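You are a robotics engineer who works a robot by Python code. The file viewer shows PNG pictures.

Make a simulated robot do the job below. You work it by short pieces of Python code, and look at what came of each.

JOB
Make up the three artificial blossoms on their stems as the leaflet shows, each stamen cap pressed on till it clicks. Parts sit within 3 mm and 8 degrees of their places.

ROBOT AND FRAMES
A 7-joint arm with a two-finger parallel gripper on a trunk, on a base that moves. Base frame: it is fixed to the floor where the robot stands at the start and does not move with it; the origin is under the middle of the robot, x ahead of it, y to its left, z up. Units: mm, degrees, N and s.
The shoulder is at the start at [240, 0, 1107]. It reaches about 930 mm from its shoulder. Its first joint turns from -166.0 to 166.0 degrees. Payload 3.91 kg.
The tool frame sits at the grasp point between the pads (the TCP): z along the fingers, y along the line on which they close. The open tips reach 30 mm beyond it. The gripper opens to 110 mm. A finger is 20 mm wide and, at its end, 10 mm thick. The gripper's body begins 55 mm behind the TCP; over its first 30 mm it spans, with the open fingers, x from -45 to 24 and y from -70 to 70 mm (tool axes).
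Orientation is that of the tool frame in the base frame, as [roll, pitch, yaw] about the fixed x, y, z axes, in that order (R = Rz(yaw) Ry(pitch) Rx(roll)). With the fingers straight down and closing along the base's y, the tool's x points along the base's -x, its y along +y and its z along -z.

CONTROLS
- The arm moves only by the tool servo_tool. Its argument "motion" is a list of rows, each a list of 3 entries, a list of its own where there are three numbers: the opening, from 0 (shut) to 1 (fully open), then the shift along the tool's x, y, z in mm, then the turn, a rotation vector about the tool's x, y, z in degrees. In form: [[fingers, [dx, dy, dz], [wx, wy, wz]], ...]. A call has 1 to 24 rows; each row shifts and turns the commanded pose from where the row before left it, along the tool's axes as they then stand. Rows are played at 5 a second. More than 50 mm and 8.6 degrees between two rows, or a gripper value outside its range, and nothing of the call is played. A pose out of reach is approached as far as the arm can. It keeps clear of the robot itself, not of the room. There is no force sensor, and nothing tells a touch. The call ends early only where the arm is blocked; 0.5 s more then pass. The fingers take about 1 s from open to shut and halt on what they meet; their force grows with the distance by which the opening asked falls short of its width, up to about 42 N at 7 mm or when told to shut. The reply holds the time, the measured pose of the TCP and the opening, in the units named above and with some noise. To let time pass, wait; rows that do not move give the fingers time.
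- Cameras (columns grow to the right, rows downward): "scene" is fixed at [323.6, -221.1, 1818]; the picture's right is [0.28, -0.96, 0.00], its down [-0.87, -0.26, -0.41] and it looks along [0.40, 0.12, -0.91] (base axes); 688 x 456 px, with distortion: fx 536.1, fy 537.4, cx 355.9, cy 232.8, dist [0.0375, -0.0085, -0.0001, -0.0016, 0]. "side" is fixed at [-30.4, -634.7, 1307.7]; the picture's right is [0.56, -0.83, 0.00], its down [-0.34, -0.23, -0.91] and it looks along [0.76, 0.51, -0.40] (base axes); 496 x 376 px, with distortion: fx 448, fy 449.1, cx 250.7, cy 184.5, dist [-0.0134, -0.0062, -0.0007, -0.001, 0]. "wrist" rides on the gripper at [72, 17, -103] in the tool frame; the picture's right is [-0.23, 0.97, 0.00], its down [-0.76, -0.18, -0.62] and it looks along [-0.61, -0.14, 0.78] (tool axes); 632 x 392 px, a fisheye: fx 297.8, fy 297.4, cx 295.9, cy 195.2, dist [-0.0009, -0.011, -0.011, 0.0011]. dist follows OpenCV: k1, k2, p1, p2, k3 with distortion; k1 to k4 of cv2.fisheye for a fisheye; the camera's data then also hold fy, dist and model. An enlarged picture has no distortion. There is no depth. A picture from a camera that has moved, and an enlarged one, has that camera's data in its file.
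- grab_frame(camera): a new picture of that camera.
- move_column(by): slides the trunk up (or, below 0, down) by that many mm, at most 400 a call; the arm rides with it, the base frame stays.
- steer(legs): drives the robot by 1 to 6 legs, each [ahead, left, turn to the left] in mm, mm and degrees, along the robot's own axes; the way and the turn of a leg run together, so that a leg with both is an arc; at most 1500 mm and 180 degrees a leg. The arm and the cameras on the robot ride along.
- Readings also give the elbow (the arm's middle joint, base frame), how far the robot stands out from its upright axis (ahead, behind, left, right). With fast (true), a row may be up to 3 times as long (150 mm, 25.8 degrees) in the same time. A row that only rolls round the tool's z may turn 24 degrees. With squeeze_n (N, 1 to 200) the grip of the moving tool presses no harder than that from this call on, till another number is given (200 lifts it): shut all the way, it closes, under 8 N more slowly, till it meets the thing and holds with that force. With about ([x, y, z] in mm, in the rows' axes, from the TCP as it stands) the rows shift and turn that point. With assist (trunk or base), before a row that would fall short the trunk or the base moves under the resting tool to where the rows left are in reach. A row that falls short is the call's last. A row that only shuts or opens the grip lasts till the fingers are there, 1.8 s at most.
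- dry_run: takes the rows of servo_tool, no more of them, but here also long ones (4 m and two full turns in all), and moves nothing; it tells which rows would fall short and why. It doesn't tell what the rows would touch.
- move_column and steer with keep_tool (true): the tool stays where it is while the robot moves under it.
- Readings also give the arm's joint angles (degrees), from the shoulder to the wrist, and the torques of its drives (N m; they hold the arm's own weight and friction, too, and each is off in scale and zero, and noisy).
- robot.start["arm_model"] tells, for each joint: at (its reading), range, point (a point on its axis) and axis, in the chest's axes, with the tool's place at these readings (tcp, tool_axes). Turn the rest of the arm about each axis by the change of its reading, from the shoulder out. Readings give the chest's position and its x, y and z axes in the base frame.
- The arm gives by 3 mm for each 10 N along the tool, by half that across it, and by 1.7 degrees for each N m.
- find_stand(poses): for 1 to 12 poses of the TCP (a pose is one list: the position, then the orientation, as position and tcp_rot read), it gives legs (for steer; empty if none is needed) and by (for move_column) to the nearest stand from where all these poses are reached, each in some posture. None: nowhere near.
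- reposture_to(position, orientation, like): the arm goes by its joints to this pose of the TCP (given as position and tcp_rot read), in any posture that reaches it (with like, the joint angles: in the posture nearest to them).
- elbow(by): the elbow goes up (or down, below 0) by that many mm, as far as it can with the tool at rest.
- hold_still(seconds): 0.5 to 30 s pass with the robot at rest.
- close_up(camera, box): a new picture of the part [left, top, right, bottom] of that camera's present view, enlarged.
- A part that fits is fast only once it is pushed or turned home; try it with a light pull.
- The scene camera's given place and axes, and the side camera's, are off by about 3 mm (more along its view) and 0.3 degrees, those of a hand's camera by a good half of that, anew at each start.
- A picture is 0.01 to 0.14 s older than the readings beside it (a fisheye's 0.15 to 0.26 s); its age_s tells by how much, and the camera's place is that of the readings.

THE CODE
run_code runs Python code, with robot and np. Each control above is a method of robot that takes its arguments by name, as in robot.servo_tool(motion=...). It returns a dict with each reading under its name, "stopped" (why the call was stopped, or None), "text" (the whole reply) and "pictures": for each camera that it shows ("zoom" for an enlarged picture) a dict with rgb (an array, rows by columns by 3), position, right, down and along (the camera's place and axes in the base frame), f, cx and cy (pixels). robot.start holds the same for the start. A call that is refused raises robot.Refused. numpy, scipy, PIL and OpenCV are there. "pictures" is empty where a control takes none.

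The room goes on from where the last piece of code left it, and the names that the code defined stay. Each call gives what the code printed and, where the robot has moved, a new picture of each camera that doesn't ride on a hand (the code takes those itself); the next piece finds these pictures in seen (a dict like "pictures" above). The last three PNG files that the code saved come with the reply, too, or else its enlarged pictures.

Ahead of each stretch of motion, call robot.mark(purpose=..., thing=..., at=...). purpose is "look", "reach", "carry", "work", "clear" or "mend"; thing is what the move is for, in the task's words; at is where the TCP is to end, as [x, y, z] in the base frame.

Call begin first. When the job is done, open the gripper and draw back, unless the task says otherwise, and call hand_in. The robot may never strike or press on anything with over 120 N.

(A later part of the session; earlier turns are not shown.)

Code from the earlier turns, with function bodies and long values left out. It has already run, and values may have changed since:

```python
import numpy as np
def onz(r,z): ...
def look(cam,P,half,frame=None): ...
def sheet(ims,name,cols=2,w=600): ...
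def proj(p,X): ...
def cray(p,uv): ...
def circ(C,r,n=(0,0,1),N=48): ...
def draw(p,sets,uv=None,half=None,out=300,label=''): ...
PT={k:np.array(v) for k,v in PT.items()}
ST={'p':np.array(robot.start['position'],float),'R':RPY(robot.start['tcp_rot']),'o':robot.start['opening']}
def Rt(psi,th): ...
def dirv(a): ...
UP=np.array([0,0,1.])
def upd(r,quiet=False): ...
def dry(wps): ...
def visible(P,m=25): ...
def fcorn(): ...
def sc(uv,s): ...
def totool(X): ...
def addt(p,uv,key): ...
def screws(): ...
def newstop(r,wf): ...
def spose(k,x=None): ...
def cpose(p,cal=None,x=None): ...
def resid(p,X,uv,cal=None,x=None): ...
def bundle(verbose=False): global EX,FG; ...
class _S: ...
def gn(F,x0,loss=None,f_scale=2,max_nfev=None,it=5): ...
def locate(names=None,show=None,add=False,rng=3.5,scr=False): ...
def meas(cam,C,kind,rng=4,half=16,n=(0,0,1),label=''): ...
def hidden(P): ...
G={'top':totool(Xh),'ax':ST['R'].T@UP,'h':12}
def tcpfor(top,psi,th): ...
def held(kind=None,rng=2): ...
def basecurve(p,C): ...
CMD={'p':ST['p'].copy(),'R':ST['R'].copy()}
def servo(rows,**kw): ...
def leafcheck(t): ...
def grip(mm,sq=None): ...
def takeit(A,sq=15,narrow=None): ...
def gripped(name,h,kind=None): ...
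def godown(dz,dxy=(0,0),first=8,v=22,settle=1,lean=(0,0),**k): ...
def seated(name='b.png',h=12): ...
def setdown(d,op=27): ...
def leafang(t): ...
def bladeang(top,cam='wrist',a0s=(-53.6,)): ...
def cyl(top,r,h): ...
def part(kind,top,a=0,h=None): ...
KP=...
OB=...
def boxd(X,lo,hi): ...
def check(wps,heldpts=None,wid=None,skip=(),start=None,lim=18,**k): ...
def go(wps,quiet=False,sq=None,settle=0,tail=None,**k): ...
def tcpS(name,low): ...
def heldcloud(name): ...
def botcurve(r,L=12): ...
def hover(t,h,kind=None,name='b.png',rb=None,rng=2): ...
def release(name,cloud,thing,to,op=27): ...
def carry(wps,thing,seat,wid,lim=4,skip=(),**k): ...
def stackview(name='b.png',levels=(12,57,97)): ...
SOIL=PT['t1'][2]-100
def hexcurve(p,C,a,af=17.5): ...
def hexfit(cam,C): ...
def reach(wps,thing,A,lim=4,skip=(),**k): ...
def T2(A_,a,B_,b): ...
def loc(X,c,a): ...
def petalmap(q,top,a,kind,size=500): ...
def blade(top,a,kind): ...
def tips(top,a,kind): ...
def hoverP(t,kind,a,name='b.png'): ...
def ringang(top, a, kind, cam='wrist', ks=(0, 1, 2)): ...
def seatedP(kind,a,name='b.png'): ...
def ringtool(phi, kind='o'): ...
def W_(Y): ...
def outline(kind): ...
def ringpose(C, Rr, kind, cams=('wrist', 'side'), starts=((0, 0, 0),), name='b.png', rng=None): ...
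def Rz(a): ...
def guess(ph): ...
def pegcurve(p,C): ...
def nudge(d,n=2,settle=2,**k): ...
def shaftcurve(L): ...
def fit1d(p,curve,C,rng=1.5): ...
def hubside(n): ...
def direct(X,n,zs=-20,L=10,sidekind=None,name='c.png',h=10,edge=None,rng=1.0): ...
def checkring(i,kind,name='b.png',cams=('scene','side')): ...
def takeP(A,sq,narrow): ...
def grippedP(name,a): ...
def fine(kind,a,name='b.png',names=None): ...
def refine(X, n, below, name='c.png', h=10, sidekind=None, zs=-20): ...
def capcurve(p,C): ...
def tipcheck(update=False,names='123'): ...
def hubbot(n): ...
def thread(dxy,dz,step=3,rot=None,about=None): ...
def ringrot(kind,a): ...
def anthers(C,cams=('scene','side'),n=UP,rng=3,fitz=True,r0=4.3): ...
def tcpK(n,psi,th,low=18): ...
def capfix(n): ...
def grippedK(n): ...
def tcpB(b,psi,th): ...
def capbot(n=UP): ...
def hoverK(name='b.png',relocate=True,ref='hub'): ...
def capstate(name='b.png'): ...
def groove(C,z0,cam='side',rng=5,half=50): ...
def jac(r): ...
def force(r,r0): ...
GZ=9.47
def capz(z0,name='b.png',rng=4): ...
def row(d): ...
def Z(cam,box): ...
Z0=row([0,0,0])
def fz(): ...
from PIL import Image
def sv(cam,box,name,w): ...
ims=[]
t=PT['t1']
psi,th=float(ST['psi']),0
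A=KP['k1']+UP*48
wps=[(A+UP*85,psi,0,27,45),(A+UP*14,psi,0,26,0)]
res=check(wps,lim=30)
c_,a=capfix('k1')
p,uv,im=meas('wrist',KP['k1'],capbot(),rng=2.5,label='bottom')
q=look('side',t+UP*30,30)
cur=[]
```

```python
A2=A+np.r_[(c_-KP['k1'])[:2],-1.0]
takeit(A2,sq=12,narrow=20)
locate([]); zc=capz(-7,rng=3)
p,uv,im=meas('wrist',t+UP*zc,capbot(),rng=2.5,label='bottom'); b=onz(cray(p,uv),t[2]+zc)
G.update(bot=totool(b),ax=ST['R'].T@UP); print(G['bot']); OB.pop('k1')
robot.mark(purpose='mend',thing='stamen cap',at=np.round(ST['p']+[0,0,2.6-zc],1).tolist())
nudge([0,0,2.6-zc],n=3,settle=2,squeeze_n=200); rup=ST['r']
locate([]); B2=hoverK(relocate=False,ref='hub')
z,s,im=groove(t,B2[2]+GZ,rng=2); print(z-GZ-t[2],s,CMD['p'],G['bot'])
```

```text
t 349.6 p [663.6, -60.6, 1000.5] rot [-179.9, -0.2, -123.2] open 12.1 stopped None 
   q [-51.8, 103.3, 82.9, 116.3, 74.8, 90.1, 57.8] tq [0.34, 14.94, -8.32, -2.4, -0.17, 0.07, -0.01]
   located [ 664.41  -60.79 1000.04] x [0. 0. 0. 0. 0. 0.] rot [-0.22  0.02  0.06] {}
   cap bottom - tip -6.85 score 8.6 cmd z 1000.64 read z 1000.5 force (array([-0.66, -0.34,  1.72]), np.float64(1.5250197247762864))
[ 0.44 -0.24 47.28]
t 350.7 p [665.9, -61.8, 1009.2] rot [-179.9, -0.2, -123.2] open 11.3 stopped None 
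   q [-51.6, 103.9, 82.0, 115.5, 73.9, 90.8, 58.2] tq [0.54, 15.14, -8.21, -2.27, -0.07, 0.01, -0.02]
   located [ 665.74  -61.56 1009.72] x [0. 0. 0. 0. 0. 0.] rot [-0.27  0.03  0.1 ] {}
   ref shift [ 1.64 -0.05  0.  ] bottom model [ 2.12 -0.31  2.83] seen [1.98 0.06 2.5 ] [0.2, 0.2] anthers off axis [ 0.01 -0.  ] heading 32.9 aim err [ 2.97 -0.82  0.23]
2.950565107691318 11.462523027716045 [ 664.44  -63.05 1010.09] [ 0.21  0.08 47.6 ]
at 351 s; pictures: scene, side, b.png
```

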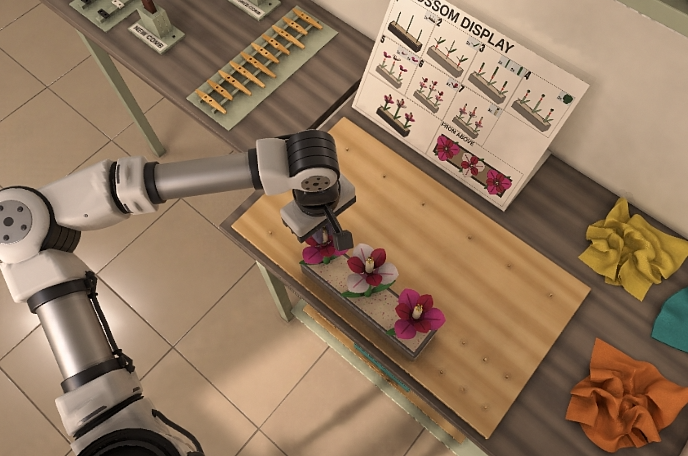

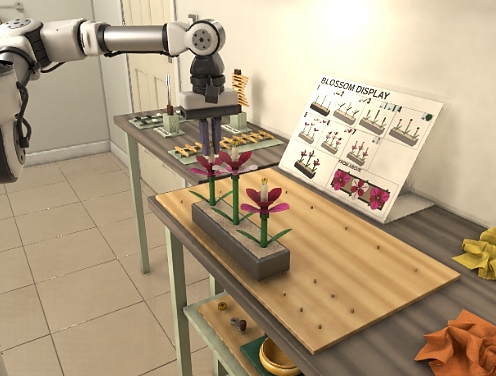

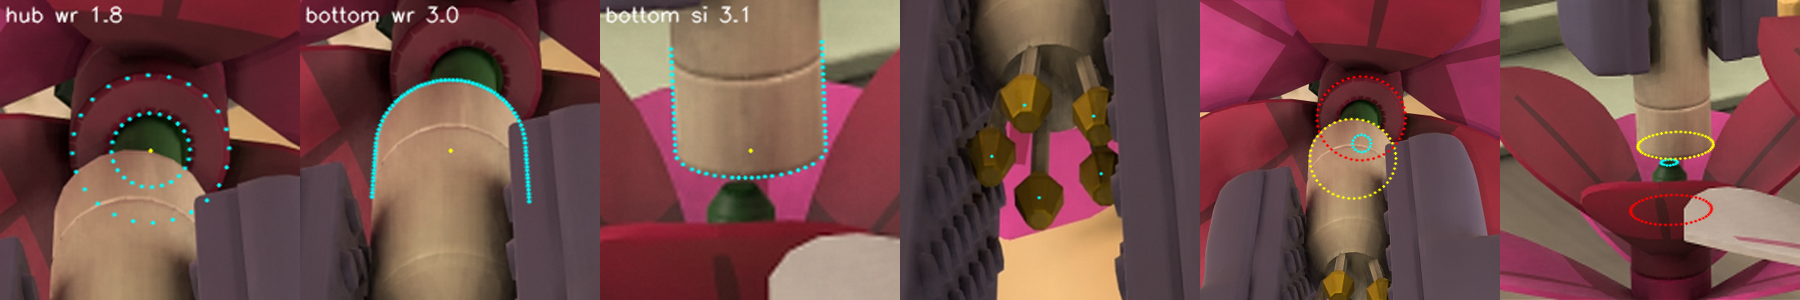

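```python
robot.mark(purpose='mend',thing='stamen cap',at=np.round(ST['p']+[-2,0,-10.7],1).tolist())
thread([-1.4,0.0],8.6,step=2.4); r1=ST['r']
zc=capz(-5,rng=4); assert zc<-4.0
zfree=CMD['p'][2]-(zc+8.2); print('contact at cmd',zfree)
nudge([0,0,zfree-14.3-CMD['p'][2]],n=5,settle=3)
capz(-7.7,rng=2.2); print(jac(ST['r'])[1]-jac(r1)[1])
nudge([0,0,12.8],n=3,settle=1)
print(fz(),jac(ST['r'])[1]-jac(r1)[1]); zc=capz(-7.7,rng=2.2)
for k in range(6):
    if fz()>2.3 or zc>-7.7: break
    upd(servo([row([0,0,float(np.clip((3.0-fz())/2.6*0.55,0.6,1.6))]),Z0]),quiet=True)
    zc=capz(-7,rng=3); print('  ',round(fz(),1),ST['r']['joint angles'],ST['r']['joint torques'])
```

```text
t 351.9 p [663.8, -60.9, 1000.3] rot [-179.9, -0.2, -123.2] open 11.3 stopped None 
   q [-51.7, 103.3, 82.9, 116.1, 74.8, 90.2, 57.9] tq [0.1, 14.62, -8.35, -2.44, -0.03, -0.05, 0.02]
   cap bottom - tip -5.85 score 13.0 cmd z 1001.49 read z 1000.3 force (array([0., 0., 0.]), np.float64(0.0))
contact at cmd 999.1355332784458
t 353.5 p [665.0, -61.9, 998.6] rot [-179.6, 0.3, -123.1] open 11.3 stopped None 
   q [-51.5, 103.2, 83.4, 116.3, 75.6, 89.8, 57.5] tq [1.36, 7.36, 3.06, 1.23, -0.5, -0.46, -0.01]
   cap bottom - tip -8.25 score 11.6 cmd z 984.84 read z 998.6 force (array([ -1.06,  -2.73, -32.4 ]), np.float64(-32.369887410306205))
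[-1.16 -1.87 -2.85]
t 354.4 p [665.2, -62.0, 998.6] rot [-179.9, 0.2, -123.1] open 11.2 stopped None 
   q [-51.6, 103.4, 83.2, 116.4, 75.2, 90.0, 57.5] tq [0.73, 13.31, -6.84, -0.83, -0.67, -0.11, 0.0]
-5.3953360753334145 [-1.14 -0.17 -2.7 ]
   cap bottom - tip -8.2 score 12.4 cmd z 997.64 read z 998.6 force (array([-3.06, -1.24, -4.32]), np.float64(-5.272199547144297))
   cap bottom - tip -8.2 score 11.8 cmd z 999.24 read z 998.6 force (array([-3.26, -1.15, -1.91]), np.float64(-2.9496438870531616))
   -3.1 [-51.6, 103.4, 83.2, 116.4, 75.2, 90.0, 57.5] [0.77, 13.87, -7.65, -1.02, -0.68, 0.0, -0.01]
   cap bottom - tip -8.15 score 11.7 cmd z 1000.52 read z 998.6 force (array([-3.72,  0.14,  4.57]), np.float64(3.1532018474537344))
   3.0 [-51.6, 103.4, 83.2, 116.3, 75.1, 90.1, 57.6] [0.32, 15.8, -9.49, -1.57, -0.68, 0.07, -0.03]
at 356 s; pictures: scene, side, b.png
```

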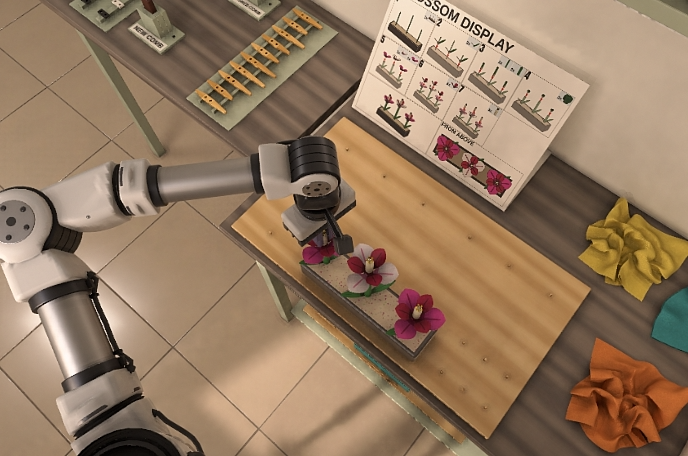

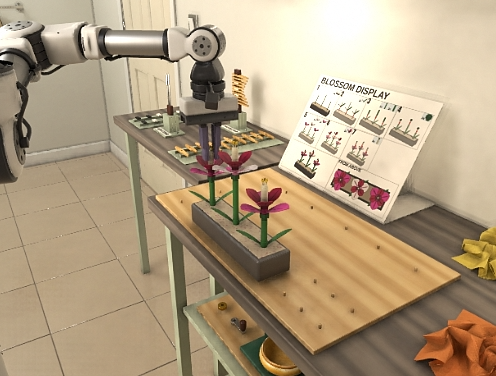

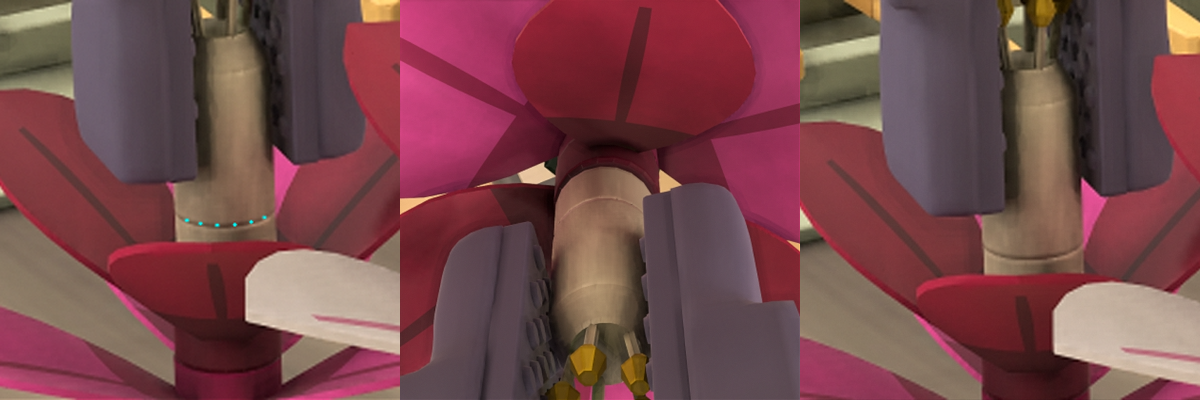

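```python
qa=look('side',t+UP*8,24); ra=ST['r']
release('k1',cyl(t+UP*(45-8.15),6.5,45),'stamen cap',ST['p']+UP*70,op=20.5)
print(fz(),force(ST['r'],ra), jac(ST['r'])[1]-jac(ra)[1])
locate([])
zc=capz(-7.5,rng=2.4)
qb=look('side',t+UP*8,24)
sheet([draw(qa,[],out=600),draw(qb,[],out=600)],'a.png',2,600)
```

```text
t 356.3 p [667.0, -61.7, 1000.3] rot [-179.9, 0.2, -123.1] open 20.6 stopped None 
   q [-51.6, 103.5, 83.1, 116.3, 75.1, 90.1, 57.6] tq [0.21, 14.68, -8.4, -2.54, -0.15, 0.03, 0.0]
0.09374613789428286 (array([ 3.7 , -0.23, -4.34]), np.float64(-2.9272892716985695)) [ 0.14 -0.14  1.11]
   located [666.58 -61.51 999.99] x [0. 0. 0. 0. 0. 0.] rot [ 0.12 -0.19  0.13] {}
   cap bottom - tip -8.2 score 11.9 cmd z 1000.52 read z 1000.3 force (array([-0.04, -0.09,  0.22]), np.float64(0.2169674006541879))
at 356 s; pictures: scene, side, b.png, a.png
```

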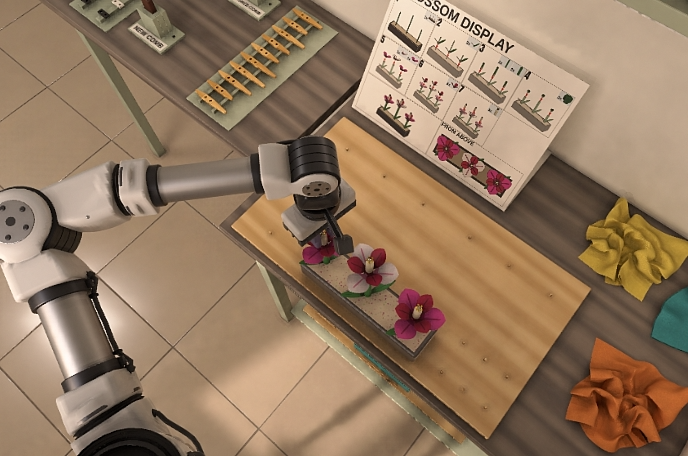

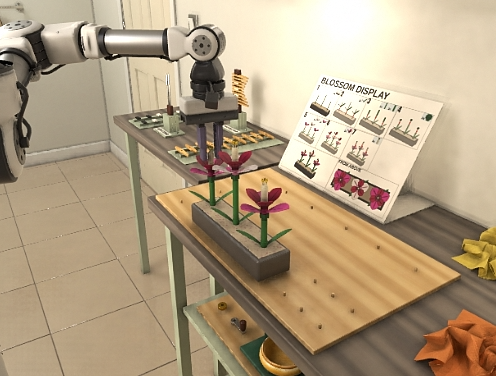

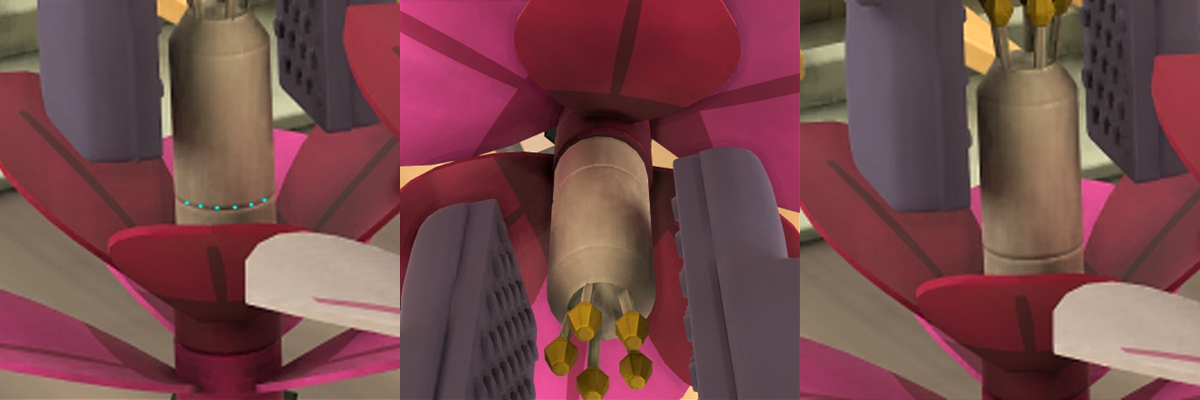

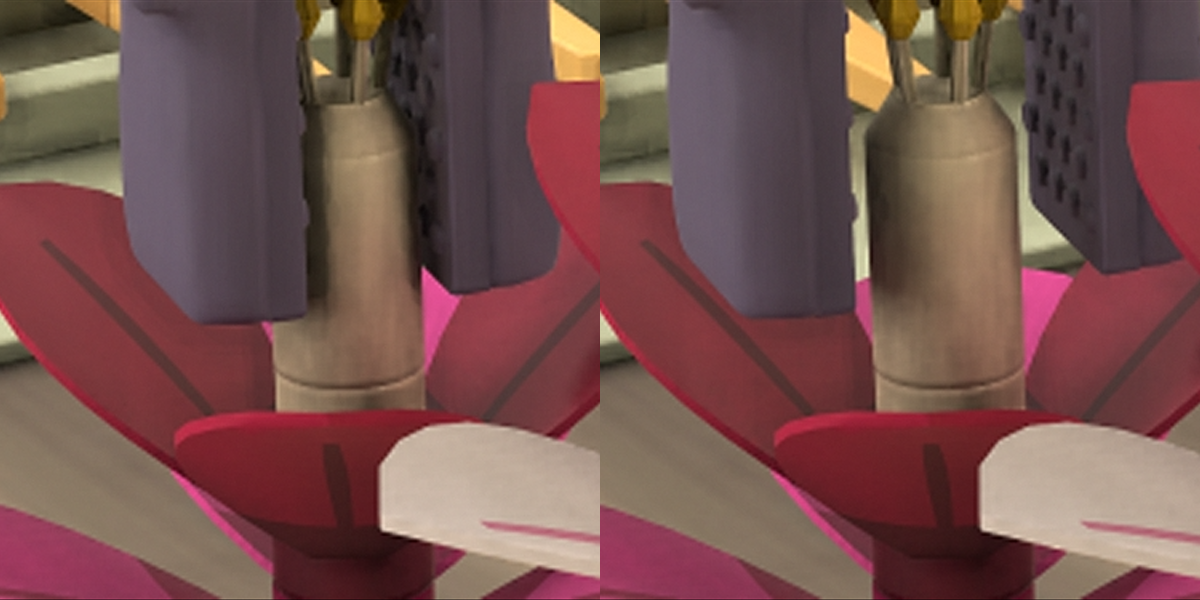

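```python
p0=ST['p'].copy(); E=np.array([590,30,1130.])
wps=[(p0+UP*8,ST['psi'],0,26,0),(p0+UP*78,ST['psi'],0,42,25),(E,ST['psi'],0,60,0)]
res=check(wps,lim=25,acc=9)
assert min(v[0] for k,v in res.items() if k[0]!='k1')>3.5
robot.mark(purpose='clear',thing='stamen cap',at=E.tolist())
go(wps,sq=200,acc=9)
ims=[]
for i in '123':
    tt=PT['t'+i]
    for k in 'oi': checkring(i,k,name='tmp.png')
    z,s,im=groove(tt,tt[2]-7.7+GZ,rng=2.3)
    c_,a,im,v=anthers(tt+UP*(42.45-8.15),('scene','side'),rng=1)
    print('   cap',i,'bottom',round(z-GZ-tt[2],2),'anthers off',c_-tt-UP*(42.45-8.15),'heading',round(a,1))
for i in '123':
    tt=PT['t'+i]; top=np.r_[tt[:2],SOIL+12]; a0=126.4
    C=top+dirv(a0)*52.3+UP*24.3; q=look('scene',C,16)
    ims.append(draw(q,[proj(q,np.array([top+dirv(a0+d)*52.3+UP*24.3 for d in (-8,-6,-4,-2)])),proj(q,np.array([C,C])),proj(q,np.array([top+dirv(a0+d)*52.3+UP*24.3 for d in (2,4,6,8)]))],out=400))
sheet(ims,'c.png',3,400)
sv('side',[170,130,320,290],'a.png',900)
sv('scene',[285,205,460,370],'b.png',900)
```

```text
near: {('t1', 'fin'): (12.3, 0.0), ('o1', 'fin'): (24.0, 0.0), ('i1', 'fin'): (5.5, 0.0), ('k1', 'fin'): (2.9, 0.0)}
t 359.0 p [587.7, 28.1, 1130.2] rot [-180.0, 0.3, -123.2] open 63.4 stopped None 
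   q [-70.8, 108.4, 61.7, 120.9, 59.3, 103.0, 64.8] tq [-0.12, 13.0, -7.3, -3.83, -0.16, 0.07, 0.02]
   rows 10 aim [ 590.   30. 1130.] read err [-2.3 -1.9  0.2]
   o1 off [-0.36  0.4   0.23] rot [-0.99  0.3   0.14] score 3.5
   i1 off [-0.63  0.26 -0.51] rot [-0.59 -0.6   0.06] score 3.1
   cap 1 bottom -8.2 anthers off [-0.38 -0.13  0.23] heading 31.0
   o2 off [-0.18  0.09  0.22] rot [-1.08  0.26 -0.96] score 3.3
   i2 off [-0.26 -0.21  0.05] rot [-0.28  0.66 -1.07] score 3.5
   cap 2 bottom -8.15 anthers off [-0.29 -0.11  0.26] heading 31.2
   o3 off [-0.22  0.05  0.29] rot [-1.13  0.52 -0.3 ] score 3.7
   i3 off [-0.23 -0.44 -0.14] rot [-0.26  0.85  0.38] score 3.5
   cap 3 bottom -8.15 anthers off [-0.3  -0.09  0.15] heading 29.9
at 359 s; pictures: scene, side, c.png, a.png, b.png
```

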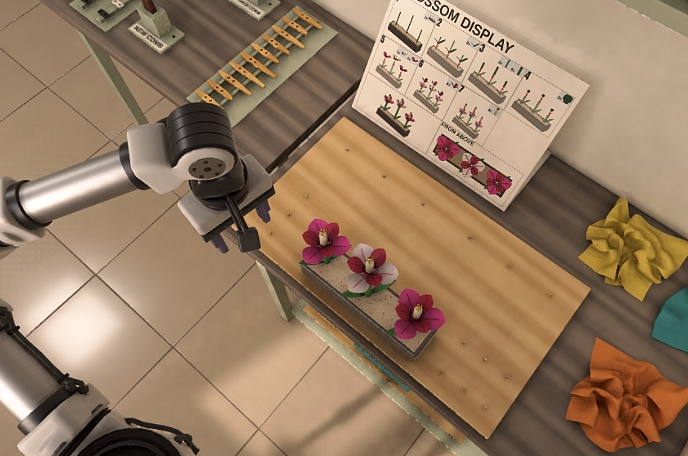

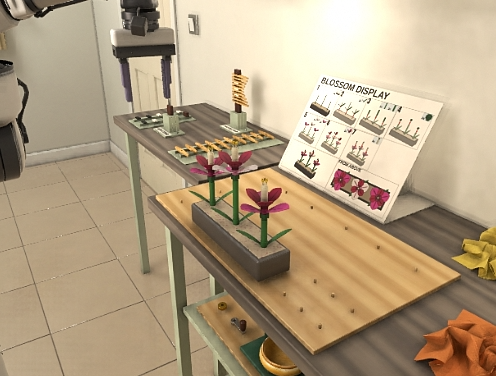

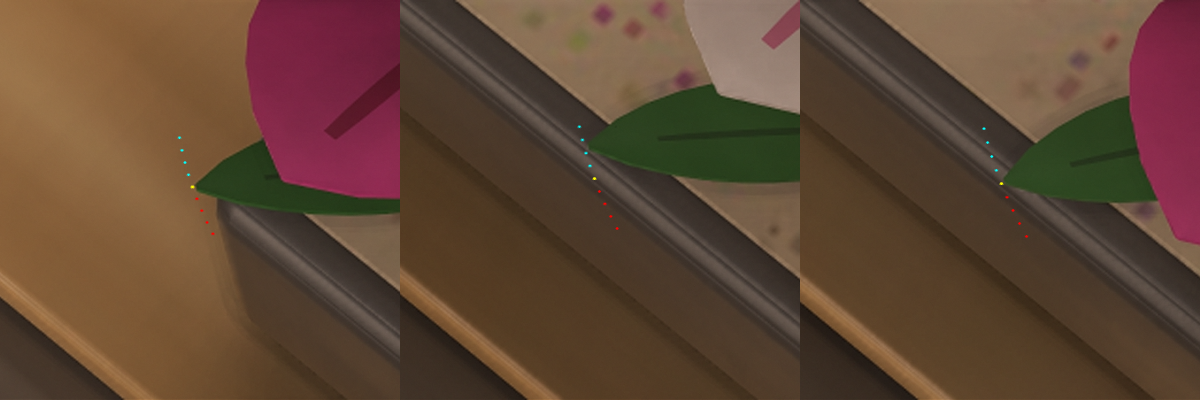

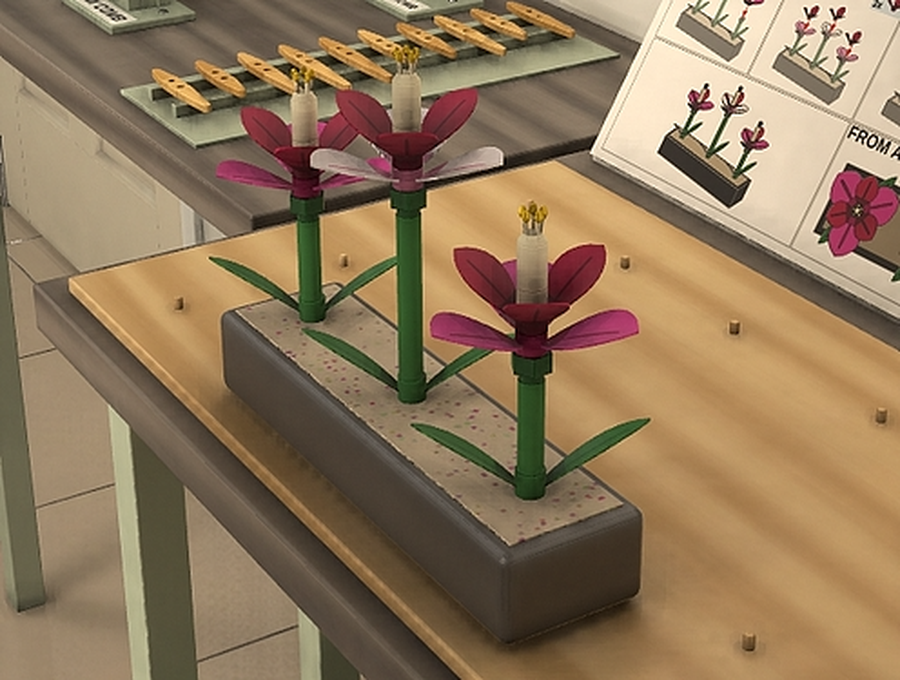

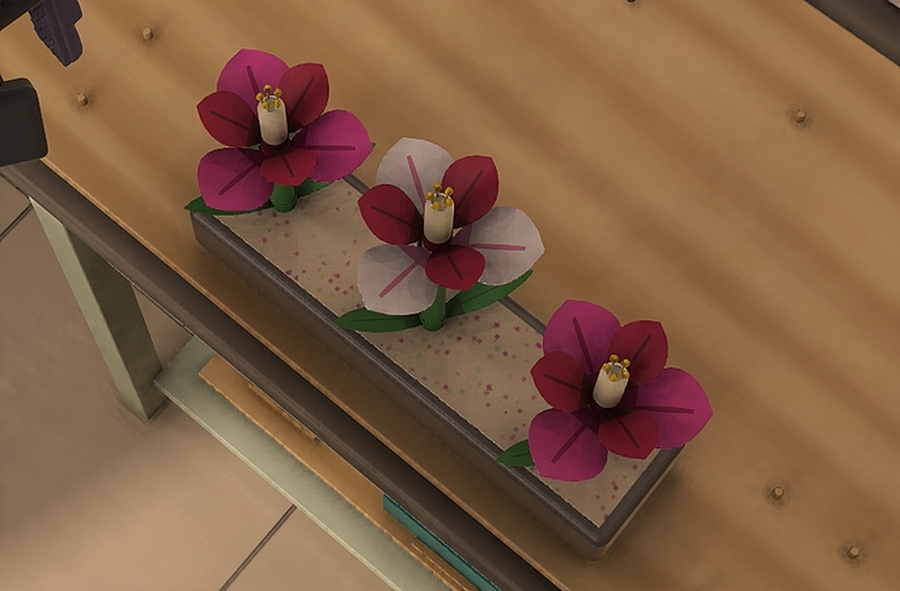

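Request:
hand_in()

```text
Handed in.
```

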